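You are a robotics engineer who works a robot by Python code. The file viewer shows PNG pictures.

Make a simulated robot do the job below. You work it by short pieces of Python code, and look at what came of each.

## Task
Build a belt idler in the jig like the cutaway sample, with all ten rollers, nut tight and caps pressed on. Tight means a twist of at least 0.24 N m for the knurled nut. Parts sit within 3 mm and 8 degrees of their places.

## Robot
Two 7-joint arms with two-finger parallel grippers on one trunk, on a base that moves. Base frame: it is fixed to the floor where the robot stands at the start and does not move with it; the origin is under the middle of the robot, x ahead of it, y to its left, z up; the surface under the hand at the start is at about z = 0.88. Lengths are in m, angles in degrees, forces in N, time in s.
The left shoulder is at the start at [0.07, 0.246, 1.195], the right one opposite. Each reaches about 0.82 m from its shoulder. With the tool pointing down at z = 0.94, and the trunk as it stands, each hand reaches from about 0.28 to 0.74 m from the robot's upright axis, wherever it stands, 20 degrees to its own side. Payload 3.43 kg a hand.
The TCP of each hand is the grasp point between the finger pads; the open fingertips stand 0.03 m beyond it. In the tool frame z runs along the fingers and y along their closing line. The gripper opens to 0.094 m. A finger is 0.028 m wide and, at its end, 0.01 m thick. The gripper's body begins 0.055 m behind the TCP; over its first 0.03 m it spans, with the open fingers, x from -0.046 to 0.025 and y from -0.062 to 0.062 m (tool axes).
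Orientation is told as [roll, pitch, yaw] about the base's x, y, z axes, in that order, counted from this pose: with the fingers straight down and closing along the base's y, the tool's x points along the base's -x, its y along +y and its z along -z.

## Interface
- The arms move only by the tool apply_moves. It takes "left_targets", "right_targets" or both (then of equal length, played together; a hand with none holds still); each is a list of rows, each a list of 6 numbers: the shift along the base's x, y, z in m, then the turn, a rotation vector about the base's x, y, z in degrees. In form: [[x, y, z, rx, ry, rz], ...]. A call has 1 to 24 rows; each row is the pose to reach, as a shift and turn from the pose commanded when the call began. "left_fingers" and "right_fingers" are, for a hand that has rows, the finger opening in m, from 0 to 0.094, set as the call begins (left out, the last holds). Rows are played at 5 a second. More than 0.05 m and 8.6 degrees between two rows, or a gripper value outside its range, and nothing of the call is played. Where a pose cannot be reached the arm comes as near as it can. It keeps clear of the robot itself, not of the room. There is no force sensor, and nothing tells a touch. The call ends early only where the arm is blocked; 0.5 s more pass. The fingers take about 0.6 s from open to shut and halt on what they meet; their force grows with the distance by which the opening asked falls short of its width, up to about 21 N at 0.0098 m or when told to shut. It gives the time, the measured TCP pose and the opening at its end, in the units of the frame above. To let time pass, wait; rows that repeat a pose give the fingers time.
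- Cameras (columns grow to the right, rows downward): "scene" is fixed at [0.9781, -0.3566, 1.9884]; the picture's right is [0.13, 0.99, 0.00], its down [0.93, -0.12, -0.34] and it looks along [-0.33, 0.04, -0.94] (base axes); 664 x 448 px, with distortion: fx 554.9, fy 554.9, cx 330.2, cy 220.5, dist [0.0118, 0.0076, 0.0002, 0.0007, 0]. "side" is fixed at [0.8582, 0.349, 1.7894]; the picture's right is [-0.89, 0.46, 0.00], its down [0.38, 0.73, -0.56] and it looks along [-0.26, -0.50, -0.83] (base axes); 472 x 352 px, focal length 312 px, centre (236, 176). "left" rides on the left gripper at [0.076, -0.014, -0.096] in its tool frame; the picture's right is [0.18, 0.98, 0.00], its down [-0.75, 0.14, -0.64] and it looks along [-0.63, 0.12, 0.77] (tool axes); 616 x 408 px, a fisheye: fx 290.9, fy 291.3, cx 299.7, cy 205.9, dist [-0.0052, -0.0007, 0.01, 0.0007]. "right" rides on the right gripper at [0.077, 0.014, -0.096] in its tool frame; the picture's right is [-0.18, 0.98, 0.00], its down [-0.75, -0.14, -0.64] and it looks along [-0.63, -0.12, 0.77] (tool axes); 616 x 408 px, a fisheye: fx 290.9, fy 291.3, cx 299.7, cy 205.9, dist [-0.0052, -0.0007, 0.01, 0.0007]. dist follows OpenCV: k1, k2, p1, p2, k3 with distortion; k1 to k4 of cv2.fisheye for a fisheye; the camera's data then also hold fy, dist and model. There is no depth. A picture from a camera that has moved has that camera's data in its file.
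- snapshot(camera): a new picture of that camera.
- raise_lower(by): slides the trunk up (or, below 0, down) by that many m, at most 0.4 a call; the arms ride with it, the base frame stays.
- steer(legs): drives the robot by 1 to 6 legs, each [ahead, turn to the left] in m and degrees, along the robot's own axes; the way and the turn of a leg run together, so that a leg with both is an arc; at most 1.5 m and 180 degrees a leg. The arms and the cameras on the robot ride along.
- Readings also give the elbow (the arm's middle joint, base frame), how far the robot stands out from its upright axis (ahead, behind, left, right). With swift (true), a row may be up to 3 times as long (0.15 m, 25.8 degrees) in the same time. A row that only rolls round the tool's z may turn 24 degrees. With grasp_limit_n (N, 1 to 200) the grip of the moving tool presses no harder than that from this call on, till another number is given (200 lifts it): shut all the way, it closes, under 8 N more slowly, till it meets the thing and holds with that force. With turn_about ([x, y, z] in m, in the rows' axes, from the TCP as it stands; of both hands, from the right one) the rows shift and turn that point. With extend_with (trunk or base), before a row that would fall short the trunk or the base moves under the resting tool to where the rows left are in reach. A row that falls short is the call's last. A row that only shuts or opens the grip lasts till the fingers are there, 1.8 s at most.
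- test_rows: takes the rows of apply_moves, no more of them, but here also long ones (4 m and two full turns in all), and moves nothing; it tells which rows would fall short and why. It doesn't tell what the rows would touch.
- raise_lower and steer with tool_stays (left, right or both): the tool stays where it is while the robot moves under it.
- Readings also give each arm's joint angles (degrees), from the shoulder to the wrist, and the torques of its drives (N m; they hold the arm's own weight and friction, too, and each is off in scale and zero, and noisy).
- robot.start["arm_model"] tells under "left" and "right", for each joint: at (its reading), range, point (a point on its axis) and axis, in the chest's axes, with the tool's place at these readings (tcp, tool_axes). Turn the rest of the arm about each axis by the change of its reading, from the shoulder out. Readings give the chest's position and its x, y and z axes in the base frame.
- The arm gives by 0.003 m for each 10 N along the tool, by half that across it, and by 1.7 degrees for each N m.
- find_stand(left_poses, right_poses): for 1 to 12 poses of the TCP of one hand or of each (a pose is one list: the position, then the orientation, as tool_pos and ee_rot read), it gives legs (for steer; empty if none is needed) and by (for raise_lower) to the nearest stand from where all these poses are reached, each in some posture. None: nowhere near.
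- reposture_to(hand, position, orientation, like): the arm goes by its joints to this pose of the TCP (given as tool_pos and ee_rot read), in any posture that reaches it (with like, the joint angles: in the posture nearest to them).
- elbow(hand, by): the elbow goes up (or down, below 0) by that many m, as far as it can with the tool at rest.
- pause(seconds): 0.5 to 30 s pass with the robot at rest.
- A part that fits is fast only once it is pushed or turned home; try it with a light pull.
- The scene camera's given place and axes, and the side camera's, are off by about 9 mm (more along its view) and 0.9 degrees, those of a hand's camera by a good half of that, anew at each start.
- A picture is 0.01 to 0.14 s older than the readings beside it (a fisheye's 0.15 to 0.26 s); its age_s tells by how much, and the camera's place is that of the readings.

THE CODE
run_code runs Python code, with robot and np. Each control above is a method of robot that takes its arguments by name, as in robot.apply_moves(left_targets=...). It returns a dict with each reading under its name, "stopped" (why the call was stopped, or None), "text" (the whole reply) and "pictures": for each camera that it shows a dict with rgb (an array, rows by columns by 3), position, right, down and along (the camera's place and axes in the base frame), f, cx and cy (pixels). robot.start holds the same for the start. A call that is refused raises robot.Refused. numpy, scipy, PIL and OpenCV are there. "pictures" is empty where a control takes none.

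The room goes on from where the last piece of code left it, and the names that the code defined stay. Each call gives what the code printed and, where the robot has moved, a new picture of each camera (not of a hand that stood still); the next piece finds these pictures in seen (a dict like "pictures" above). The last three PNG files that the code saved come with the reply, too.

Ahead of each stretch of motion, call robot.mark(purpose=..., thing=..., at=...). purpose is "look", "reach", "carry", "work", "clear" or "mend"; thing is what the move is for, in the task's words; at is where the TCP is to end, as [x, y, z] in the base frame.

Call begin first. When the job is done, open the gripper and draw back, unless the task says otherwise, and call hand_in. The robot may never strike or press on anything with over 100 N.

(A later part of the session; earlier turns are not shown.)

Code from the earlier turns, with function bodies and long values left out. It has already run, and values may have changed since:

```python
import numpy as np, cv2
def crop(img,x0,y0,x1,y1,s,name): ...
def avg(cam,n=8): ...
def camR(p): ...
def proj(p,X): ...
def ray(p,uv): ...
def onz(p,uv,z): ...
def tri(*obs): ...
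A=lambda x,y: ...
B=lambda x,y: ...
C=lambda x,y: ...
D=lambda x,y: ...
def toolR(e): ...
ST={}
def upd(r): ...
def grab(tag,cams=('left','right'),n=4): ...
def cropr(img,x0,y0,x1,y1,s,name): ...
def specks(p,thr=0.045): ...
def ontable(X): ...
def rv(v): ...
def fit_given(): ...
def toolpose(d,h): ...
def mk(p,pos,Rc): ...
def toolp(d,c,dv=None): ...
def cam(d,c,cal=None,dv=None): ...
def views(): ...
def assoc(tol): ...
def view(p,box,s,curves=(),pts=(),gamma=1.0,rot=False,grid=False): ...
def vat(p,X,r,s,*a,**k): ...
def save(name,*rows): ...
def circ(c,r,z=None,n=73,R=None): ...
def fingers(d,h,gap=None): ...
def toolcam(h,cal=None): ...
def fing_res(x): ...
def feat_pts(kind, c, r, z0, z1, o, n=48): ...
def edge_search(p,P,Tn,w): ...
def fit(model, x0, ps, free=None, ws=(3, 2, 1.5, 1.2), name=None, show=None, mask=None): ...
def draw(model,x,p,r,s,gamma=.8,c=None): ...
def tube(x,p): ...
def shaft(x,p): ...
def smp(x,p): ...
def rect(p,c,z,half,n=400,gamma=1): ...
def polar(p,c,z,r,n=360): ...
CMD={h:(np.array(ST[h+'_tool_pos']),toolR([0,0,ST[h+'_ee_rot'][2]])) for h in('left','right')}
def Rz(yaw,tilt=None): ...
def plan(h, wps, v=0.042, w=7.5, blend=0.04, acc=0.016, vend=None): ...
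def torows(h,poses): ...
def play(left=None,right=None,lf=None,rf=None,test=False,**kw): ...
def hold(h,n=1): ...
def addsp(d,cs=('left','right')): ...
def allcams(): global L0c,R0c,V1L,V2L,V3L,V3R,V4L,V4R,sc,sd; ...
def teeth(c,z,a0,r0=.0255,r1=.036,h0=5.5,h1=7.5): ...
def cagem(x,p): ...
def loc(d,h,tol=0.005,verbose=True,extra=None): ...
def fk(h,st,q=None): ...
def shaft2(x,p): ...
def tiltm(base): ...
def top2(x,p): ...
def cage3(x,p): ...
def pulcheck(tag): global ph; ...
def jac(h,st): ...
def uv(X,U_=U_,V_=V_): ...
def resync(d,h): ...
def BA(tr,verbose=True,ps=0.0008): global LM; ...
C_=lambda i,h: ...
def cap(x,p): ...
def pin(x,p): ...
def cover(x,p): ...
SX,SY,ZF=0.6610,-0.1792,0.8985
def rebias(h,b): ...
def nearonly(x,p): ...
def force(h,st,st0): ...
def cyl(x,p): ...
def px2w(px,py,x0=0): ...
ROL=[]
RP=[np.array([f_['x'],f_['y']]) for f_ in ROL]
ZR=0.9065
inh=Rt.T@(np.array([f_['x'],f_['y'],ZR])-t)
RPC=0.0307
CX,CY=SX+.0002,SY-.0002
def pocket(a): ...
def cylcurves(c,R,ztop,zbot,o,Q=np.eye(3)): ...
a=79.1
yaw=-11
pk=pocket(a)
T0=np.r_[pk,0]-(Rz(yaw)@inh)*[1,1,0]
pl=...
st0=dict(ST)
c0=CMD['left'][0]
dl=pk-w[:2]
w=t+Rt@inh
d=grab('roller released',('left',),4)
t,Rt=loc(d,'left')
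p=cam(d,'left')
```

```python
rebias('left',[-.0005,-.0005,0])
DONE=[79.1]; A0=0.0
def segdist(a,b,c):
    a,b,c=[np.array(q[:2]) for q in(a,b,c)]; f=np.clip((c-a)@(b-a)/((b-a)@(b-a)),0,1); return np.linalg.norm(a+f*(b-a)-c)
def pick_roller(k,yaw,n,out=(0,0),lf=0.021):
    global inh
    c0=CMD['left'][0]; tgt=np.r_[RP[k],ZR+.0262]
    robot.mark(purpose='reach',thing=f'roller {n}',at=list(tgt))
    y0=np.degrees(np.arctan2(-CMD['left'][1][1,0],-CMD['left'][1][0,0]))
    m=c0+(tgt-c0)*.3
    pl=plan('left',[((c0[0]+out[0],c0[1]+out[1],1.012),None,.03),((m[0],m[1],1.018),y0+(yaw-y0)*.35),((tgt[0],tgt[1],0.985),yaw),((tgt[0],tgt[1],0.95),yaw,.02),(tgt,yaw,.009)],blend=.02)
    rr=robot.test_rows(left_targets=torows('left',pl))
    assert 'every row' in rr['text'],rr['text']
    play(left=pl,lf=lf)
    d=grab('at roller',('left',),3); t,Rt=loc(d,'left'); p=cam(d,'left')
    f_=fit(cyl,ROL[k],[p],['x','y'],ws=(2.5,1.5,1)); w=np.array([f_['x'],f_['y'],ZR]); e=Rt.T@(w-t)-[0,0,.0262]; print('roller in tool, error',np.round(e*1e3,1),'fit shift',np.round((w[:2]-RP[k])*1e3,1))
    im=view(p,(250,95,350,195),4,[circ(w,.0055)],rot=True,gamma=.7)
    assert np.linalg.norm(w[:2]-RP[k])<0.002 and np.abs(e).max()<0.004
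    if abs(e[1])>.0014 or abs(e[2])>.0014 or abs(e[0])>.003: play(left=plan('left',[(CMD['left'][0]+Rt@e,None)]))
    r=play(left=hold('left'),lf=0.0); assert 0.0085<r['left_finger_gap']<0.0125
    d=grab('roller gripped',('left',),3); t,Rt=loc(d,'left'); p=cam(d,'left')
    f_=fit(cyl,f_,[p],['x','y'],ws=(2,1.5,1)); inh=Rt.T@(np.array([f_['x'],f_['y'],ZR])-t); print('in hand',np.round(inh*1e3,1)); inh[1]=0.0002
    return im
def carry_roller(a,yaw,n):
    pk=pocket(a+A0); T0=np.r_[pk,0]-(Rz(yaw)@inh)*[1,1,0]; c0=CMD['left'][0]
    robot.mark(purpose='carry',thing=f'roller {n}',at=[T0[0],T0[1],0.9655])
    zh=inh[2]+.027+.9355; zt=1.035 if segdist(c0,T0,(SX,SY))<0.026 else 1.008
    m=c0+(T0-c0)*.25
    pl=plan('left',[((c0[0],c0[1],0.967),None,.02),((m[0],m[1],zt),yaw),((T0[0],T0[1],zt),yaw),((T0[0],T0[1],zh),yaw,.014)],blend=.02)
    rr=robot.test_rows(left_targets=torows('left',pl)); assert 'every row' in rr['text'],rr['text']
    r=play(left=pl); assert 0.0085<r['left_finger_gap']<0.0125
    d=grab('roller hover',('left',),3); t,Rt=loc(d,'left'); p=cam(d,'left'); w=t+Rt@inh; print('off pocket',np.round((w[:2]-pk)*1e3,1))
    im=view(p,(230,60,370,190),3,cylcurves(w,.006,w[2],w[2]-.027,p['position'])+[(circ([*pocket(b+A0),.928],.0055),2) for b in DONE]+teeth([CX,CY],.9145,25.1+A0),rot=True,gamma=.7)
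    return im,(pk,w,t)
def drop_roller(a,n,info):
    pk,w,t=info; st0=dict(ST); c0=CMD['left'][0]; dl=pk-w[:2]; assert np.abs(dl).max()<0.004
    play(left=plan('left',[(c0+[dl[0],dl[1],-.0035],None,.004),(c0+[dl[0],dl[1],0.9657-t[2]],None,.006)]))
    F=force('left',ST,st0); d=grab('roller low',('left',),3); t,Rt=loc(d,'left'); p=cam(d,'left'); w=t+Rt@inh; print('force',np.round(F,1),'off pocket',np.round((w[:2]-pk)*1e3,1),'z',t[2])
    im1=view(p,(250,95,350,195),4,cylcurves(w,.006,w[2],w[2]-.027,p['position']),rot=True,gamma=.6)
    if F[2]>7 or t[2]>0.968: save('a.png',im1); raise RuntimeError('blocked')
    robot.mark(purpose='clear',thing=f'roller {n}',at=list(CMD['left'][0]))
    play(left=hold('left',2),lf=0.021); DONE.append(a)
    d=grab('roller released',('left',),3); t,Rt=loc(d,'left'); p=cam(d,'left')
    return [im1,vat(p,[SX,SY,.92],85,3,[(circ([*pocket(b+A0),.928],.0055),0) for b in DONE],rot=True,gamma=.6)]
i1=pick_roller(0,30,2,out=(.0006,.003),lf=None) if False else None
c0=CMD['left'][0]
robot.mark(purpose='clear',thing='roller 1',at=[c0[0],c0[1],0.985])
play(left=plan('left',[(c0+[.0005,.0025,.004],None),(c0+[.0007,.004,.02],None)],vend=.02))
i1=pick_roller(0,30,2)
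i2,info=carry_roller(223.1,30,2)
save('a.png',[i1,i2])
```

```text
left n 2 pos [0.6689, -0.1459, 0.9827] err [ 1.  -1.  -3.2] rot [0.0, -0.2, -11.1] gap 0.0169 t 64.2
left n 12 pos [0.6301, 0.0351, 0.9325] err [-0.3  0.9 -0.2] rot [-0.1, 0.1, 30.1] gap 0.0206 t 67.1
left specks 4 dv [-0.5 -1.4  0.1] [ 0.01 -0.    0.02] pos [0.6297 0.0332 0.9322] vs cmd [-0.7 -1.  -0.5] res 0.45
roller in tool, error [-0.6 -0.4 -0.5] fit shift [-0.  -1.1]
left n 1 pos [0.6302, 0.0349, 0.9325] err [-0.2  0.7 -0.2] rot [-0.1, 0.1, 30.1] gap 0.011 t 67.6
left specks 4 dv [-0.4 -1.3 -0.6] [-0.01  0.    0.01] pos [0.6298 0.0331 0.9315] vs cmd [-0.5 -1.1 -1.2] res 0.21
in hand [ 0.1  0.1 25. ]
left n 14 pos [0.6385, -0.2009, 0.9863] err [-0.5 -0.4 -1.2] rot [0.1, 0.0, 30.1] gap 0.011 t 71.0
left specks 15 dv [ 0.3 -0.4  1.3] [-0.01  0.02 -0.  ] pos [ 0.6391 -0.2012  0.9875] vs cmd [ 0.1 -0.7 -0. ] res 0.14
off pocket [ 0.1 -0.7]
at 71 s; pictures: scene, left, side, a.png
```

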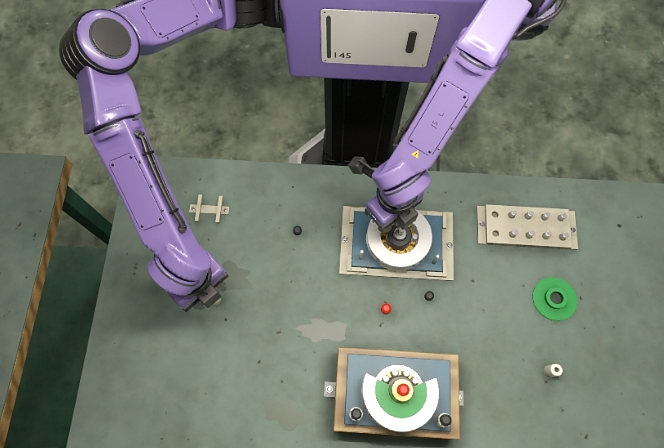

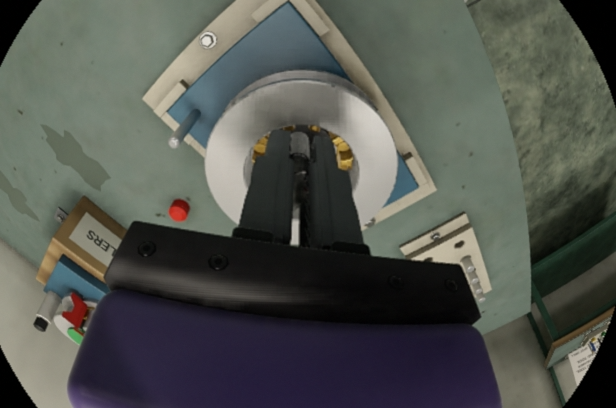

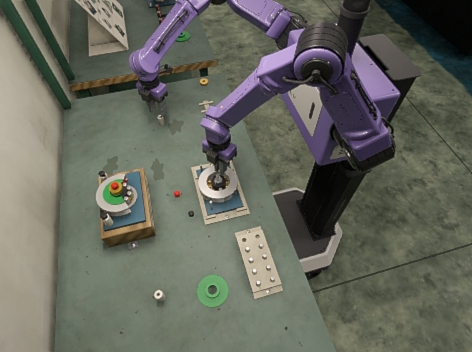

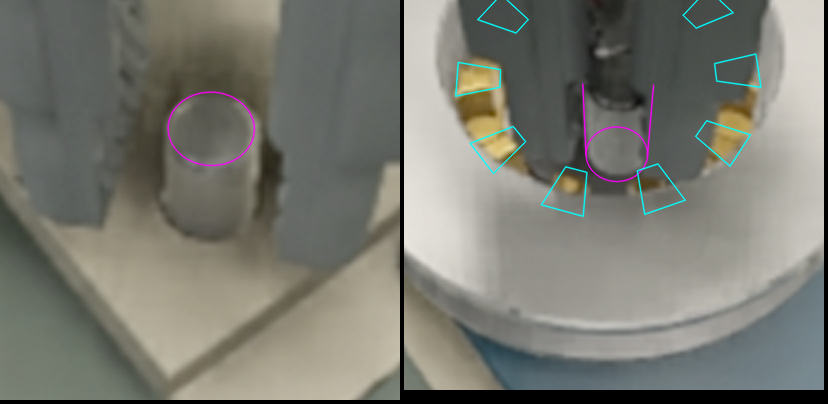

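```python
ims=drop_roller(223.1,2,info); save('a.png',ims)
```

```text
left n 4 pos [0.639, -0.199, 0.9643] err [ 0.1  0.8 -1.4] rot [0.1, 0.0, 30.1] gap 0.011 t 72.2
left specks 11 dv [ 0.3 -0.9  1.6] [-0.01  0.02 -0.  ] pos [ 0.6385 -0.2004  0.9672] vs cmd [-0.4 -0.7  1.5] res 0.16
force [ 1.3 -2.5 -1.5] off pocket [-0.5  0.1] z 0.9672113435138795
left n 2 pos [0.6388, -0.1989, 0.9643] err [-0.1  0.9 -1.4] rot [0.0, 0.0, 30.2] gap 0.0206 t 72.9
left specks 13 dv [ 0.1 -1.3  0.3] [-0.    0.02 -0.06] pos [ 0.6385 -0.2005  0.9659] vs cmd [-0.4 -0.7  0.2] res 0.17
at 73 s; pictures: scene, left, side, a.png
```

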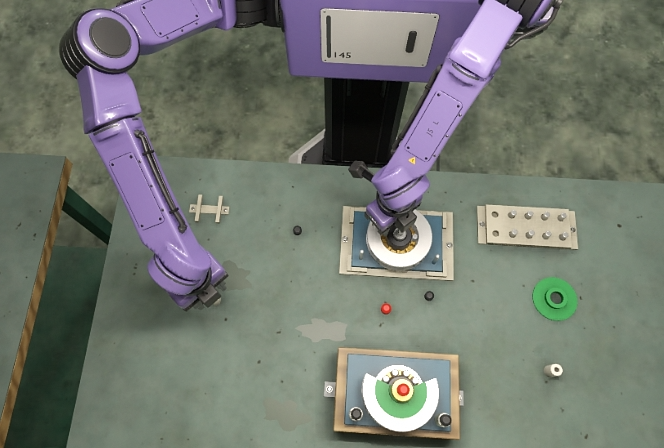

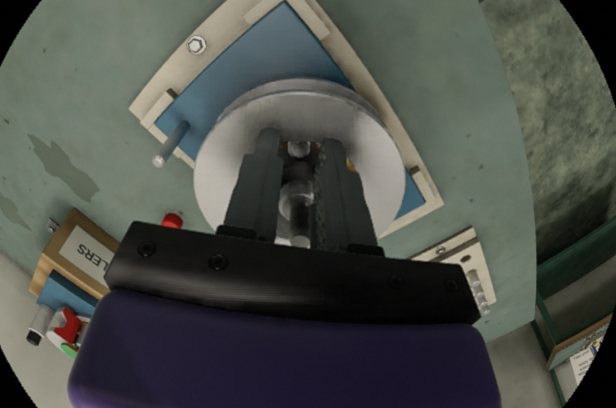

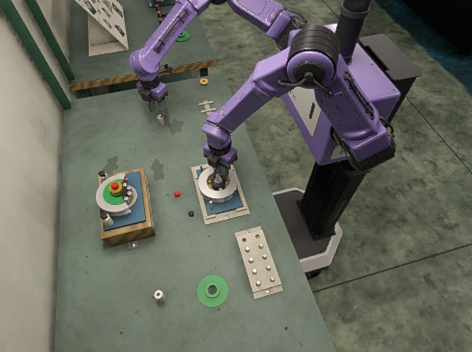

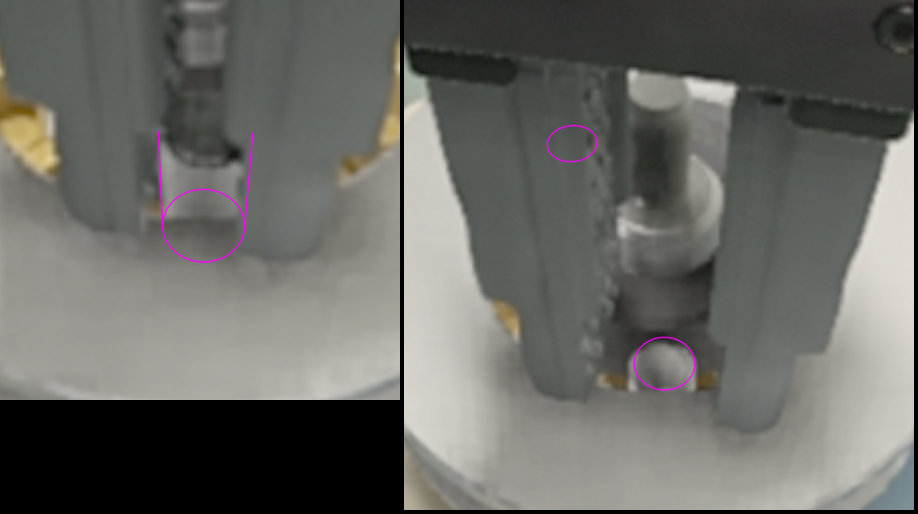

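```python
def jigview():
    q,_=avg('scene',4); p=cam({'scene':q},'scene')
    return vat(p,[SX,SY,.93],25,8,[(circ([*pocket(b+A0),.928],.0055),0) for b in DONE])
def cycle(k,a,yaw,n):
    print('--- roller',n)
    i1=pick_roller(k,yaw,n); ij=jigview(); i2,info=carry_roller(a,yaw,n); save('a.png',[i1,ij,i2])
    ims=drop_roller(a,n,info); return [ij,i2]+ims[1:]
row=cycle(3,43.1,30,3); save('a.png',row)
```

```text
--- roller 3
left n 13 pos [0.6775, 0.0598, 0.9315] err [-0.   0.6 -1.2] rot [0.0, 0.1, 30.2] gap 0.0206 t 76.0
left specks 4 dv [-0.6 -0.3  2.2] [ 0.03  0.01 -0.02] pos [0.6763 0.0591 0.9335] vs cmd [-1.2 -0.1  0.8] res 0.18
roller in tool, error [-1.  -1.8  0.8] fit shift [ 0.5 -1.1]
left n 1 pos [0.6797, 0.0584, 0.9322] err [0.4 0.2 0.3] rot [0.0, 0.1, 30.2] gap 0.0206 t 76.6
left n 1 pos [0.6796, 0.0584, 0.9321] err [0.3 0.2 0.2] rot [0.1, 0.1, 30.2] gap 0.0108 t 77.2
left specks 4 dv [ 0.5 -0.1 -0.8] [ 0.01  0.01 -0.02] pos [0.6784 0.0578 0.9307] vs cmd [-0.8 -0.4 -1.2] res 0.1
in hand [ 0.6  0.1 24.2]
left n 11 pos [0.6828, -0.1581, 0.9859] err [-1.4  0.2 -0.8] rot [0.1, 0.0, 30.1] gap 0.0108 t 79.9
left specks 12 dv [-0.3 -0.2  1.7] [ 0.    0.01 -0.  ] pos [ 0.6825 -0.1584  0.9873] vs cmd [-1.7 -0.1  0.5] res 0.15
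off pocket [-1.7 -0.1]
left n 5 pos [0.6849, -0.1576, 0.9668] err [-1.   0.7  1.6] rot [0.0, -0.1, 30.0] gap 0.0108 t 81.3
left specks 10 dv [ 0.1 -1.  -0.2] [ 0.   -0.    0.03] pos [ 0.6846 -0.1591  0.9663] vs cmd [-1.3 -0.9  1.2] res 0.15
force [ 0.  -0.1  3.1] off pocket [ 0.4 -0.8] z 0.9663455345667967
left n 2 pos [0.6854, -0.1581, 0.9668] err [-0.5  0.2  1.6] rot [-0.2, 0.1, 30.0] gap 0.0214 t 82.3
left specks 10 dv [-0.5 -0.5 -0.8] [-0.01 -0.    0.02] pos [ 0.6852 -0.1598  0.9657] vs cmd [-0.7 -1.6  0.6] res 0.13
at 82 s; pictures: scene, left, side, a.png
```

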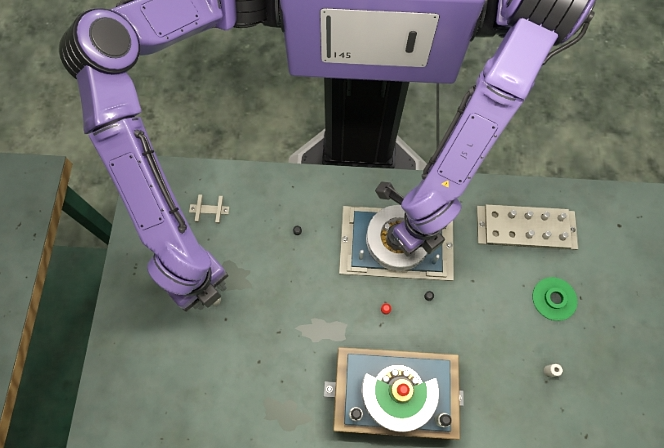

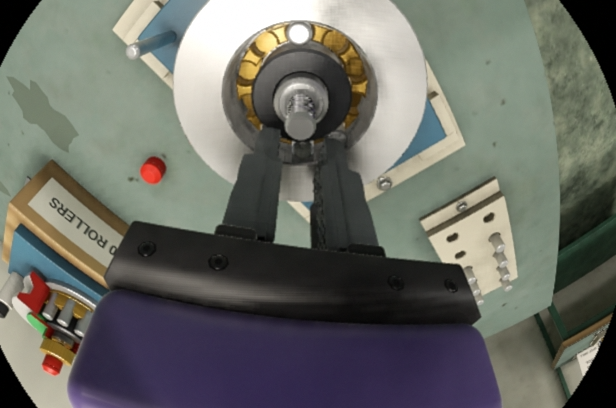

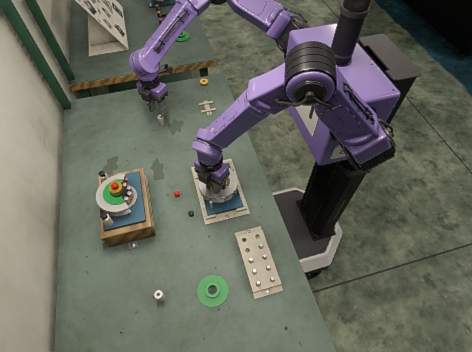

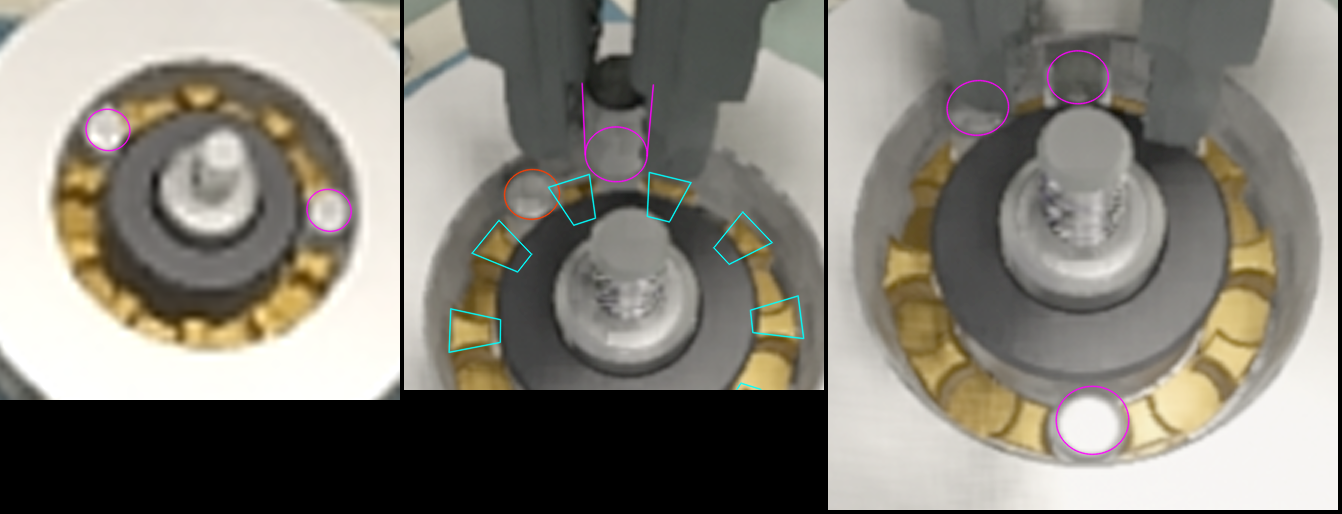

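```python
RP[2]=RP[2]+[.0003,-.001]; ROL[2]['x'],ROL[2]['y']=RP[2]
def pick_roller(k,yaw,n,lf=0.021):
    global inh
    c0=CMD['left'][0]; tgt=np.r_[RP[k],ZR+.0266]+[.0006,0,0]
    robot.mark(purpose='reach',thing=f'roller {n}',at=list(tgt))
    y0=np.degrees(np.arctan2(-CMD['left'][1][1,0],-CMD['left'][1][0,0]))
    m=c0+(tgt-c0)*.3
    pl=plan('left',[((c0[0],c0[1],1.012),None,.03),((m[0],m[1],1.018),y0+(yaw-y0)*.35),((tgt[0],tgt[1],0.985),yaw),((tgt[0],tgt[1],0.95),yaw,.02),(tgt,yaw,.009)],blend=.02)
    rr=robot.test_rows(left_targets=torows('left',pl))
    assert 'every row' in rr['text'],rr['text']
    play(left=pl,lf=lf)
    d=grab('at roller',('left',),3); t,Rt=loc(d,'left'); p=cam(d,'left')
    f_=fit(cyl,ROL[k],[p],['x','y'],ws=(2.5,1.5,1)); w=np.array([f_['x'],f_['y'],ZR]); e=Rt.T@(w-t)-[0,0,.0258]; print('roller in tool, error',np.round(e*1e3,1),'fit shift',np.round((w[:2]-RP[k])*1e3,1))
    im=view(p,(250,95,350,195),4,[circ(w,.0055)],rot=True,gamma=.7)
    if not(np.linalg.norm(w[:2]-RP[k])<0.0025 and np.abs(e).max()<0.004): save('a.png',im); raise RuntimeError('roller not where expected')
    if abs(e[1])>.002 or abs(e[2])>.002 or abs(e[0])>.0035: play(left=plan('left',[(CMD['left'][0]+Rt@e,None)]))
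    r=play(left=hold('left'),lf=0.0); assert 0.0085<r['left_finger_gap']<0.0125
    d=grab('roller gripped',('left',),3); t,Rt=loc(d,'left'); p=cam(d,'left')
    f_=fit(cyl,f_,[p],['x','y'],ws=(2,1.5,1)); inh=Rt.T@(np.array([f_['x'],f_['y'],ZR])-t); print('in hand',np.round(inh*1e3,1)); inh[1]=0.0002
    return im
rows_=[cycle(2,7.1,-3,4)]; rows_.append(cycle(5,187.1,-3,5)); save('a.png',*rows_)
```

```text
--- roller 4
left n 13 pos [0.6367, 0.0663, 0.9329] err [-0.7 -0.3 -0.2] rot [-0.1, 0.0, -2.8] gap 0.0206 t 85.5
left specks 6 dv [0.7 0.9 0.7] [ 0.01 -0.01  0.01] pos [0.6374 0.0667 0.9341] vs cmd [-0.   0.1  1. ] res 0.08
roller in tool, error [ 0.5 -0.1  1.8] fit shift [0.1 0. ]
left n 1 pos [0.6368, 0.0662, 0.9328] err [-0.6 -0.4 -0.3] rot [-0.1, 0.0, -2.8] gap 0.0108 t 86.0
left specks 5 dv [ 0.7  0.7 -0.1] [ 0.01 -0.01 -0.  ] pos [0.6374 0.0664 0.9332] vs cmd [ 0.  -0.3  0.1] res 0.09
in hand [ 0.9  0.  26.7]
left n 11 pos [0.6909, -0.1767, 0.9885] err [-1.7 -0.8 -0.7] rot [0.0, 0.0, -2.9] gap 0.0108 t 88.9
left specks 20 dv [-0.2 -0.2 -0.6] [-0.03  0.01  0.08] pos [ 0.6908 -0.1764  0.9876] vs cmd [-1.7 -0.6 -1.7] res 0.09
off pocket [-1.7 -0.6]
left n 5 pos [0.6939, -0.1737, 0.9664] err [-0.4  1.5 -1. ] rot [-0.1, 0.0, -2.9] gap 0.0108 t 90.4
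left specks 21 dv [ 0.  -1.2  0.3] [0.01 0.02 0.05] pos [ 0.6939 -0.1751  0.967 ] vs cmd [-0.4  0.1 -0.3] res 0.17
force [-0.4 -1.1 -0.6] off pocket [1.4 0.7] z 0.9670249614392005
left n 2 pos [0.6942, -0.1737, 0.9663] err [-0.1  1.5 -1.1] rot [-0.1, 0.0, -2.9] gap 0.021 t 91.2
left specks 20 dv [ 0.  -1.3 -0.8] [-0.01  0.02  0.06] pos [ 0.6942 -0.1753  0.9658] vs cmd [-0.1 -0.  -1.6] res 0.11
--- roller 5
left n 14 pos [0.6861, 0.0924, 0.9312] err [ 0.7  0.5 -1.9] rot [0.0, 0.1, -2.9] gap 0.021 t 94.5
left specks 6 dv [-0.8 -0.1  2.1] [-0.01 -0.01  0.03] pos [0.684  0.0927 0.9336] vs cmd [-1.4  0.7  0.5] res 0.14
roller in tool, error [-0.3 -1.3  1.3] fit shift [-0.6 -0.6]
left n 1 pos [0.6861, 0.0923, 0.9312] err [ 0.7  0.4 -1.9] rot [0.0, 0.0, -2.9] gap 0.0109 t 95.1
left specks 4 dv [-0.8 -0.   0.6] [-0.   -0.    0.02] pos [0.684  0.0927 0.9321] vs cmd [-1.4  0.8 -1. ] res 0.12
in hand [-0.6 -0.4 25.6]
left n 12 pos [0.6293, -0.1849, 0.9873] err [-0.8 -1.5 -0.8] rot [0.0, 0.0, -2.9] gap 0.0108 t 98.1
left specks 22 dv [0.1 0.9 0.4] [-0.03  0.05  0.07] pos [ 0.6287 -0.1833  0.9879] vs cmd [-1.4  0.  -0.2] res 0.11
off pocket [-1.4  0. ]
left n 5 pos [0.63, -0.1851, 0.9661] err [-1.5 -1.7  0.2] rot [-0.1, 0.0, -2.9] gap 0.0108 t 99.4
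left specks 19 dv [0.1 0.1 1.1] [0.02 0.03 0.01] pos [ 0.63   -0.1837  0.9671] vs cmd [-1.5 -0.3  1.2] res 0.1
force [ 0.5 -2.4 -2.1] off pocket [-0.1 -0.4] z 0.9671318162540976
left n 2 pos [0.6305, -0.1853, 0.9661] err [-1.  -1.9  0.2] rot [0.0, 0.0, -2.9] gap 0.0212 t 100.2
left specks 19 dv [ 0.2  0.3 -0.4] [-0.03  0.02  0.02] pos [ 0.6305 -0.1837  0.9656] vs cmd [-1.  -0.3 -0.3] res 0.11
at 100 s; pictures: scene, left, side, a.png
```

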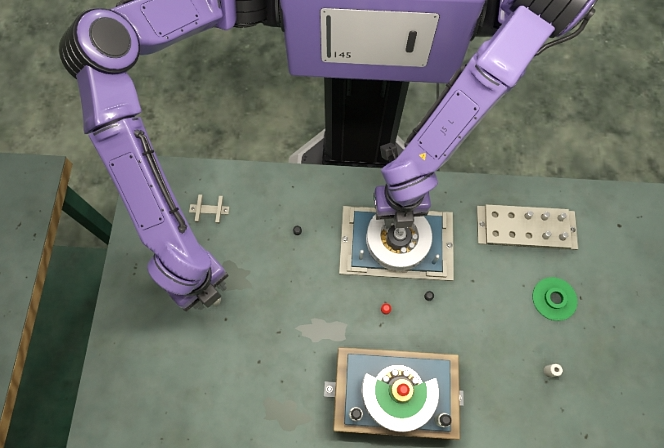

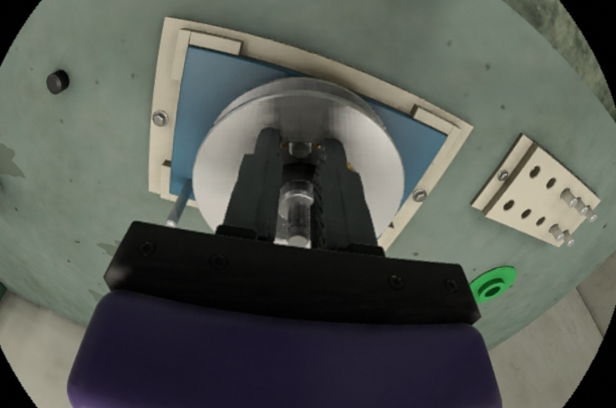

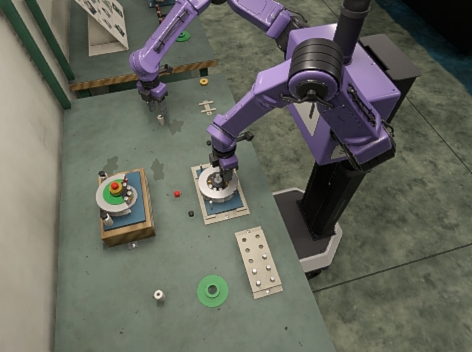

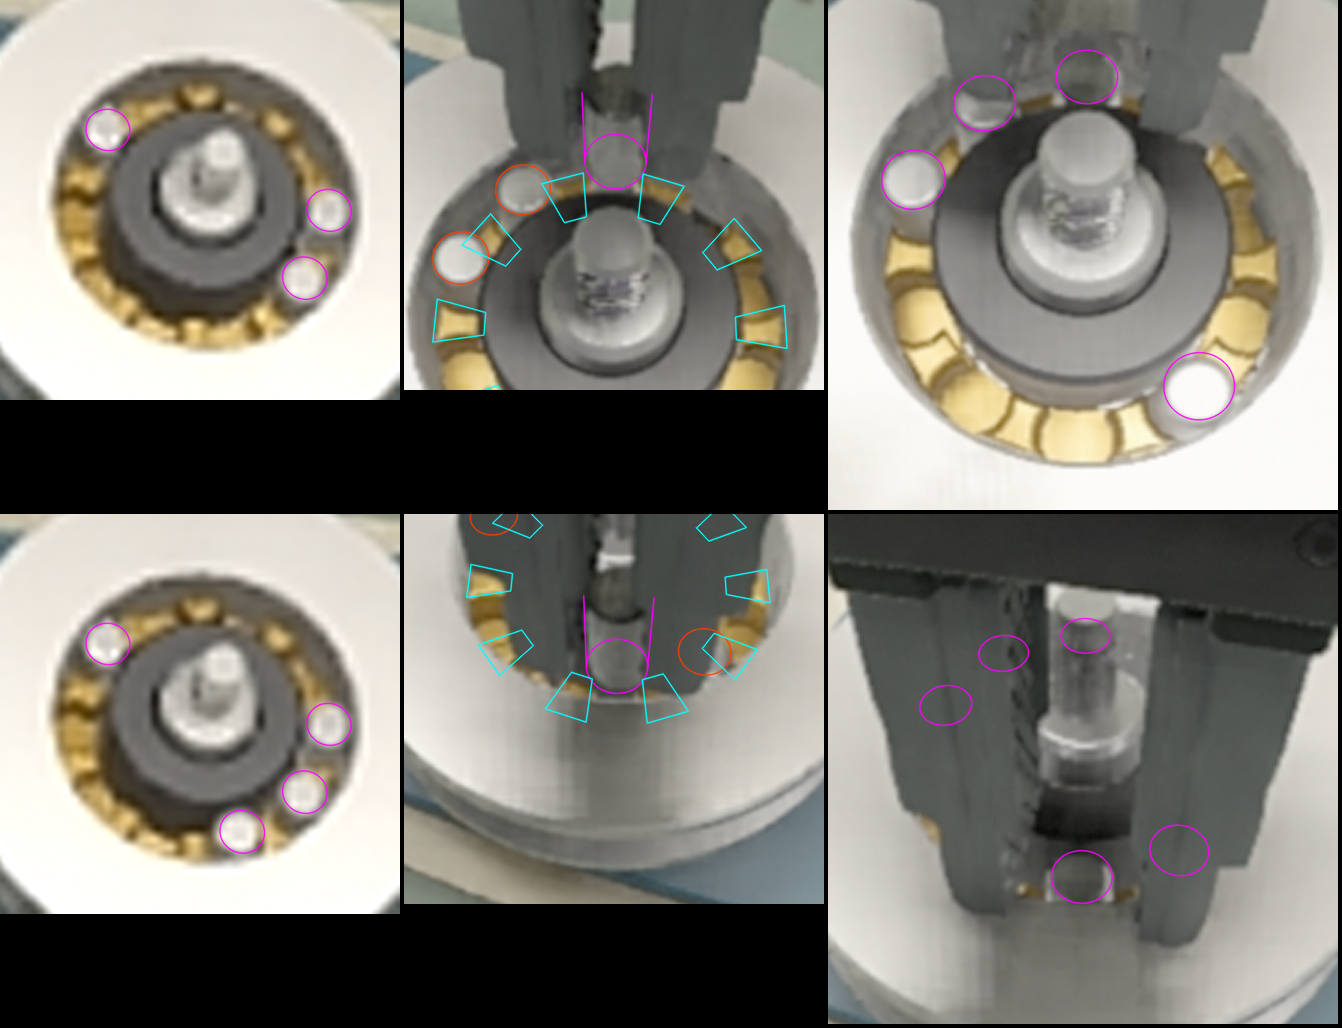

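```python
rebias('left',[-.0008,0,0])
rows_=[cycle(4,151.1,-25,6)]; rows_.append(cycle(7,331.1,-25,7)); save('a.png',*rows_)
```

```text
--- roller 6
left n 14 pos [0.646, 0.0995, 0.9308] err [ 2.  -0.7 -2.3] rot [0.1, -0.1, -24.9] gap 0.0212 t 103.6
left specks 8 dv [-1.1 -0.5  0.7] [-0.01  0.01 -0.02] pos [0.6441 0.0999 0.9324] vs cmd [ 0.1 -0.3 -0.7] res 0.12
roller in tool, error [ 0.5 -1.   0.1] fit shift [-0.1 -0.9]
left n 1 pos [0.6462, 0.0994, 0.9305] err [ 2.2 -0.8 -2.6] rot [0.0, -0.1, -24.9] gap 0.0109 t 104.1
left specks 8 dv [-1.1 -0.7 -0.2] [-0.01  0.01 -0.02] pos [0.6442 0.0997 0.9312] vs cmd [ 0.3 -0.5 -1.9] res 0.13
in hand [ 0.6  0.2 24.7]
left n 12 pos [0.6354, -0.1663, 0.9858] err [ 0.6 -1.3 -1.4] rot [0.1, -0.1, -24.9] gap 0.0109 t 107.1
left specks 19 dv [-0.4  0.1 -0. ] [-0.02  0.01  0.05] pos [ 0.6349 -0.1652  0.986 ] vs cmd [ 0.1 -0.2 -1.2] res 0.1
off pocket [ 0.2 -0.2]
left n 4 pos [0.636, -0.1651, 0.9664] err [ 1.4 -0.3 -0.5] rot [0.1, -0.1, -24.9] gap 0.0109 t 108.5
left specks 20 dv [-0.6  0.1 -0.2] [-0.    0.01  0.01] pos [ 0.635  -0.1645  0.9665] vs cmd [ 0.4  0.3 -0.4] res 0.11
force [ 0.  -0.4 -0.7] off pocket [0.3 0.5] z 0.9664514883637485
left n 2 pos [0.636, -0.1652, 0.9667] err [ 1.4 -0.4 -0.2] rot [0.0, -0.1, -24.9] gap 0.0205 t 109.2
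left specks 18 dv [-0.6  0.1 -1.3] [ 0.03 -0.01  0.01] pos [ 0.635  -0.1646  0.9656] vs cmd [ 0.4  0.2 -1.3] res 0.11
--- roller 7
left n 14 pos [0.6937, 0.1246, 0.9323] err [ 1.7 -0.7 -0.8] rot [0.1, 0.0, -24.9] gap 0.0205 t 112.5
left specks 7 dv [-0.8  0.4  1.7] [-0.04  0.02  0.03] pos [0.6922 0.1252 0.934 ] vs cmd [ 0.3 -0.   0.9] res 0.15
roller in tool, error [ 0.9 -1.   1.7] fit shift [-0.3 -0.6]
left n 1 pos [0.6918, 0.1254, 0.9321] err [-0.2  0.1 -1. ] rot [0.1, -0.1, -24.9] gap 0.0106 t 113.1
left specks 6 dv [-0.1 -0.5  0.1] [-0.03  0.01  0.02] pos [0.6917 0.1251 0.9322] vs cmd [-0.3 -0.1 -0.9] res 0.19
in hand [ 0.7  0.1 25.7]
left n 13 pos [0.6877, -0.196, 0.9868] err [-0.9 -1.3 -1.4] rot [0.0, -0.1, -24.9] gap 0.0106 t 116.3
left specks 17 dv [ 0.  -0.6  0.6] [ 0.02  0.01 -0.04] pos [ 0.6887 -0.1956  0.9882] vs cmd [ 0.1 -0.9 -0. ] res 0.1
off pocket [ 0.2 -0.9]
left n 5 pos [0.689, -0.1951, 0.9663] err [ 0.6 -1.3  0.6] rot [0.0, -0.1, -24.9] gap 0.0106 t 117.6
left specks 15 dv [0.5 0.3 1.3] [-0. -0.  0.] pos [ 0.6896 -0.1943  0.9676] vs cmd [ 1.2 -0.5  1.8] res 0.1
force [-0.4  1.3  4. ] off pocket [1.1 0.4] z 0.9675823364299163
left n 2 pos [0.6889, -0.1952, 0.9664] err [ 0.5 -1.4  0.7] rot [0.0, -0.1, -24.9] gap 0.0207 t 118.3
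left specks 15 dv [ 0.4  0.3 -0.7] [ 0.   -0.   -0.01] pos [ 0.6895 -0.1944  0.9657] vs cmd [ 1.  -0.5  0. ] res 0.11
at 118 s; pictures: scene, left, side, a.png
```

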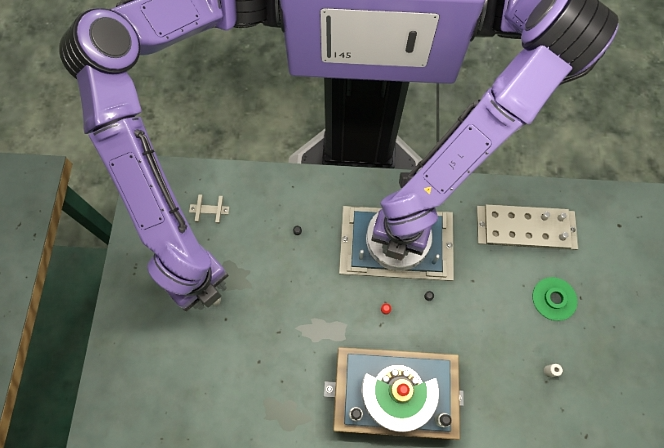

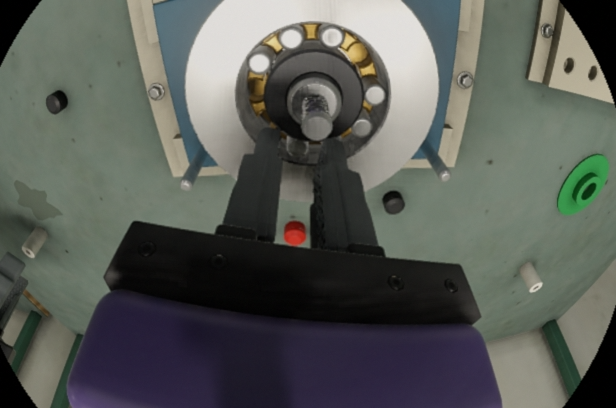

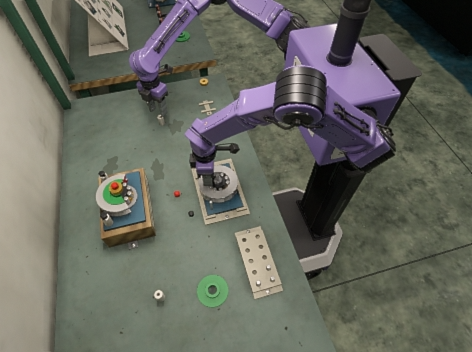

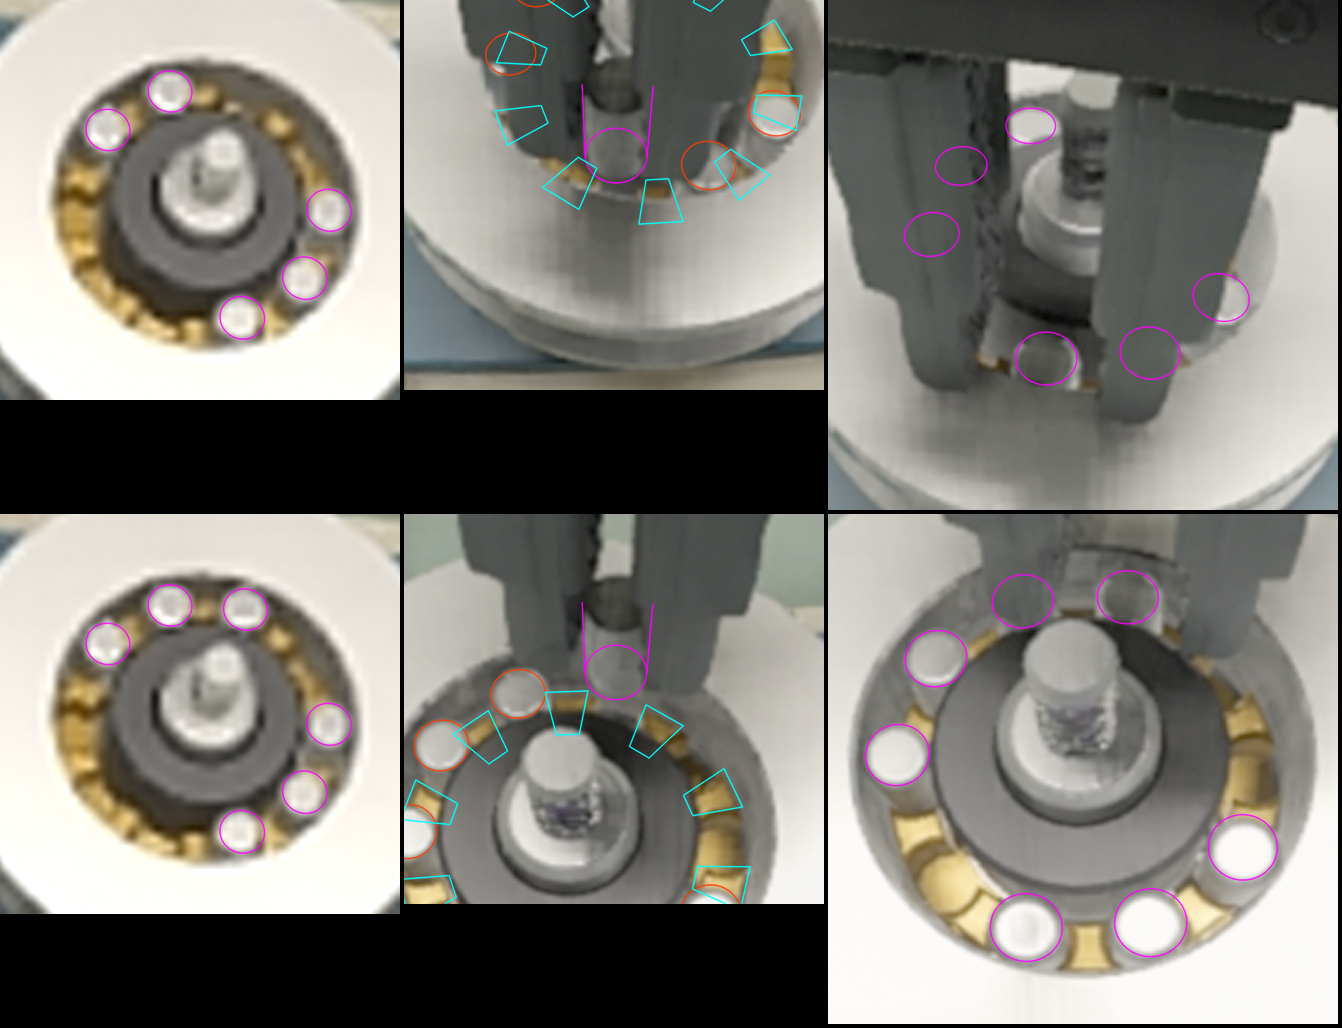

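```python
rows_=[cycle(6,115.1,-53,8)]; rows_.append(cycle(9,295.1,-55,9)); save('a.png',*rows_)
```

```text
--- roller 8
left n 15 pos [0.6507, 0.1328, 0.9317] err [ 0.3 -0.5 -1.4] rot [0.1, 0.1, -52.9] gap 0.0206 t 122.0
left specks 7 dv [ 0.1  0.4 -0.2] [-0.01  0.02  0.02] pos [0.6517 0.1334 0.9318] vs cmd [ 1.2  0.1 -1.3] res 0.11
roller in tool, error [ 0.5 -2.  -0.5] fit shift [-0.  -0.6]
left n 1 pos [0.651, 0.1322, 0.9326] err [ 0.6 -1.1 -0.5] rot [0.0, 0.1, -52.9] gap 0.0106 t 122.5
left specks 6 dv [ 0.5  0.8 -0.7] [ 0.01 -0.    0.01] pos [0.6515 0.1341 0.9316] vs cmd [ 1.   0.8 -1.5] res 0.08
in hand [-0.3 -2.7 25.1]
left n 12 pos [0.646, -0.15, 0.9867] err [-1.8  1.5 -0.9] rot [0.1, 0.0, -52.9] gap 0.0111 t 125.6
left specks 14 dv [ 1.1 -0.7 -0.1] [ 0.02 -0.01  0.1 ] pos [ 0.6478 -0.1503  0.9869] vs cmd [-0.1  1.2 -0.7] res 0.19
off pocket [-0.   1.2]
left n 4 pos [0.6481, -0.1532, 0.967] err [ 0.2 -0.5  0.6] rot [0.1, 0.1, -52.9] gap 0.0111 t 126.8
left specks 10 dv [-0.5  0.5  0.6] [-0.    0.    0.06] pos [ 0.6479 -0.1521  0.9666] vs cmd [0.  0.6 0.2] res 0.17
force [-0.6  0.2  1. ] off pocket [ 0.1 -0.6] z 0.9665983827709673
left n 2 pos [0.6483, -0.1532, 0.967] err [ 0.4 -0.5  0.6] rot [0.1, 0.1, -52.9] gap 0.0208 t 127.6
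left specks 9 dv [-0.4  0.6 -0.5] [-0.01  0.    0.04] pos [ 0.6482 -0.1521  0.9656] vs cmd [ 0.3  0.6 -0.8] res 0.11
--- roller 9
left n 15 pos [0.6996, 0.1591, 0.931] err [ 1.5  0.7 -2.1] rot [0.1, 0.2, -54.7] gap 0.0208 t 131.3
left specks 10 dv [-0.2 -0.   0.5] [-0.01  0.02 -0.01] pos [0.6997 0.1593 0.9317] vs cmd [ 1.6  0.9 -1.4] res 0.09
roller in tool, error [ 0.2 -2.4 -0.6] fit shift [ 0.1 -0.2]
left n 1 pos [0.6966, 0.1575, 0.931] err [ 0.6  0.3 -2.7] rot [0.2, 0.2, -54.7] gap 0.0208 t 131.8
left n 1 pos [0.6982, 0.1588, 0.9312] err [ 2.2  1.6 -2.5] rot [0.2, 0.2, -54.7] gap 0.0109 t 132.4
left specks 11 dv [-1.  -0.4  0.6] [-0.    0.01 -0.03] pos [0.6971 0.1586 0.9315] vs cmd [ 1.1  1.5 -2.2] res 0.11
in hand [-1.1  0.4 25. ]
left n 16 pos [0.6741, -0.2063, 0.9861] err [ 0.7  0.1 -1.4] rot [0.2, 0.2, -54.7] gap 0.0109 t 136.3
left specks 14 dv [ 0.7 -0.7 -0.4] [ 0.02 -0.02  0.01] pos [ 0.6751 -0.2062  0.986 ] vs cmd [ 1.7  0.2 -1.5] res 0.13
off pocket [1.7 0.3]
left n 4 pos [0.673, -0.2069, 0.9674] err [ 1.3 -0.3  0.2] rot [0.2, 0.1, -54.8] gap 0.0109 t 137.6
left specks 10 dv [ 0.1 -0.3  0.7] [-0.03  0.01  0.07] pos [ 0.6729 -0.2066  0.9677] vs cmd [1.2 0.  0.4] res 0.14
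force [ 0.3 -2.3  1.3] off pocket [-0.5 -0.2] z 0.9676586471869121
left n 2 pos [0.6726, -0.2048, 0.9671] err [ 0.9  1.8 -0.1] rot [0.2, 0.1, -54.7] gap 0.0208 t 138.3
left specks 10 dv [-0.2 -0.3 -0.8] [-0.01  0.    0.01] pos [ 0.6722 -0.2052  0.9662] vs cmd [ 0.5  1.5 -1. ] res 0.14
at 138 s; pictures: scene, left, side, a.png
```

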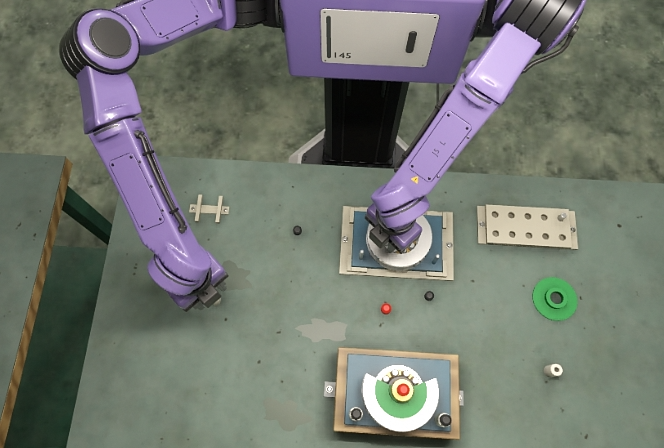

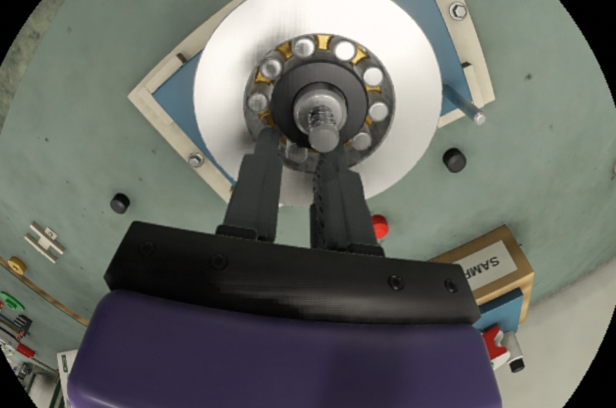

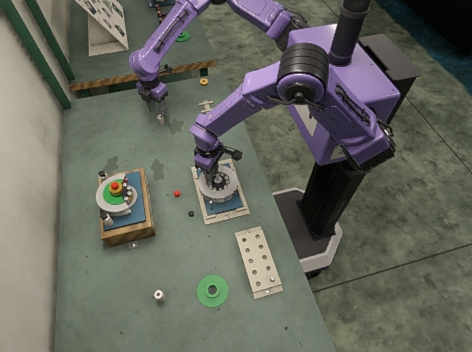

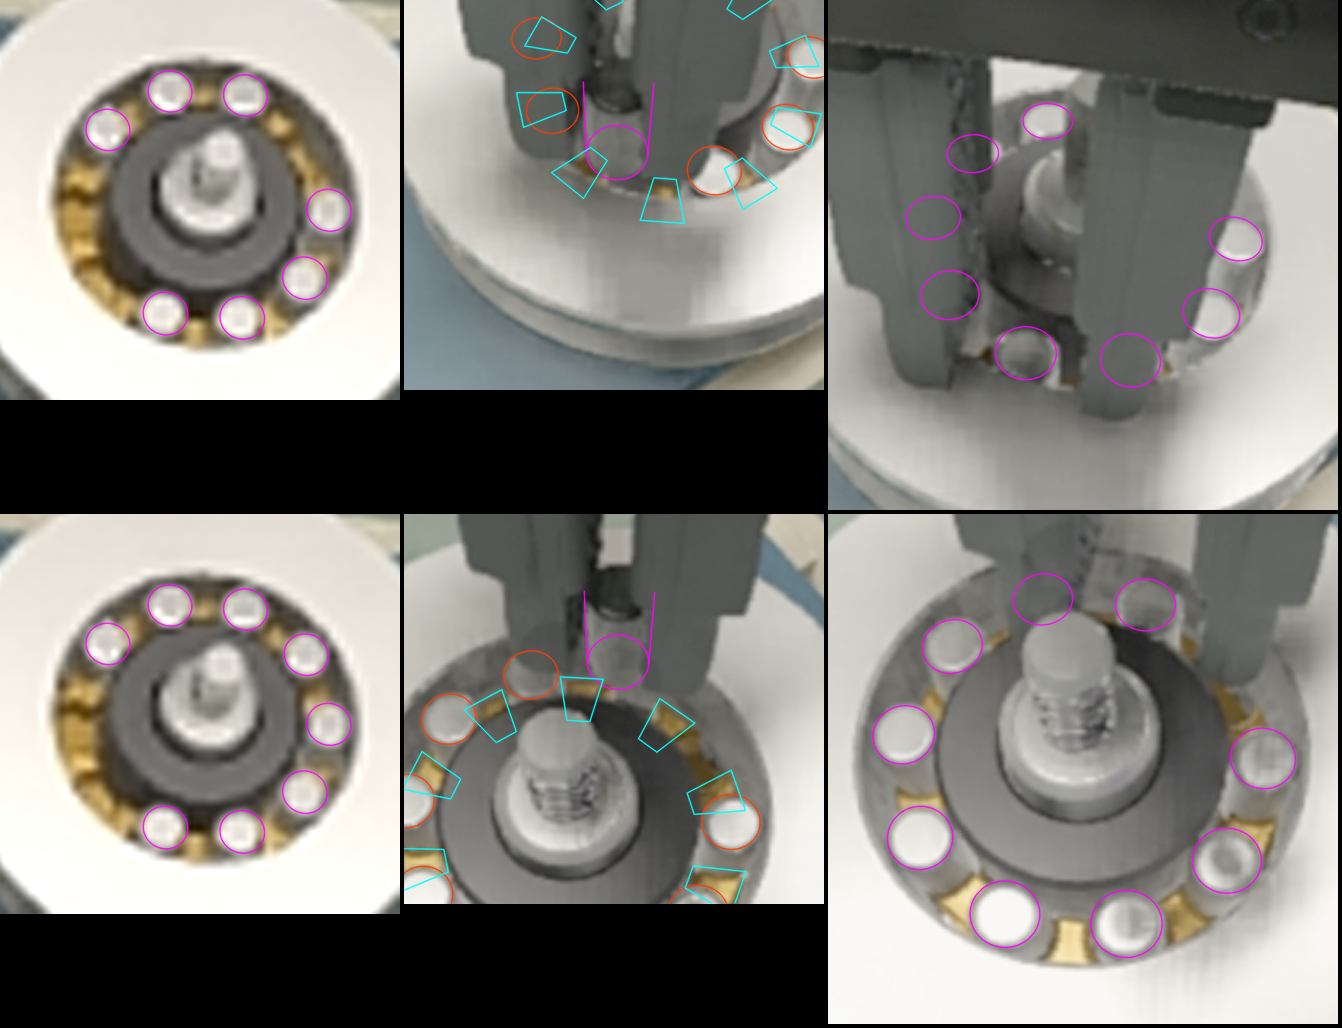

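```python
rebias('left',[.0012,.0003,-.0003])
rows_=[cycle(8,259.1,-86,10)]; save('a.png',*rows_)
```

```text
--- roller 10
left n 16 pos [0.6562, 0.1663, 0.9326] err [-0.8 -0.5 -0.5] rot [-0.2, -0.2, -85.8] gap 0.0208 t 142.1
left specks 8 dv [-0.   1.   0.8] [0.01 0.01 0.02] pos [0.6571 0.1678 0.9332] vs cmd [0.1 1.  0.1] res 0.09
roller in tool, error [-0.1 -0.9  0.9] fit shift [-0.3  0.8]
left n 1 pos [0.6562, 0.1662, 0.9324] err [-0.8 -0.6 -0.7] rot [-0.2, -0.2, -85.8] gap 0.0105 t 142.6
left specks 8 dv [-0.5  0.4 -0.1] [0.01 0.01 0.  ] pos [0.6566 0.1671 0.9321] vs cmd [-0.3  0.3 -1. ] res 0.08
in hand [-0.1  0.  25.6]
left n 17 pos [0.6538, -0.2108, 0.9875] err [-1.4 -1.4 -0.6] rot [-0.1, -0.2, -85.8] gap 0.0105 t 146.6
left specks 4 dv [-0.1  0.6  0.6] [0.01 0.01 0.02] pos [ 0.6545 -0.2095  0.9886] vs cmd [-0.7 -0.   0.5] res 0.29
off pocket [-0.7 -0.1]
left n 5 pos [0.6558, -0.2119, 0.965] err [-0.1 -2.6 -0.2] rot [-0.1, 0.0, -85.6] gap 0.0105 t 148.1
left specks 3 dv [-0.4  0.7  0. ] [ 0.    0.01 -0.02] pos [ 0.6562 -0.21    0.9657] vs cmd [ 0.3 -0.6  0.5] res 0.41
force [-0.2  0.4  2.2] off pocket [ 1.  -0.5] z 0.9656764070949292
left n 2 pos [0.6571, -0.2099, 0.9657] err [ 1.2 -0.6  0.5] rot [0.2, 0.1, -85.7] gap 0.0208 t 148.8
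left specks 3 dv [-0.  -0.3 -0.2] [-0.    0.02  0.  ] pos [ 0.6573 -0.2099  0.9658] vs cmd [ 1.3 -0.6  0.7] res 0.33
at 149 s; pictures: scene, left, side, a.png
```

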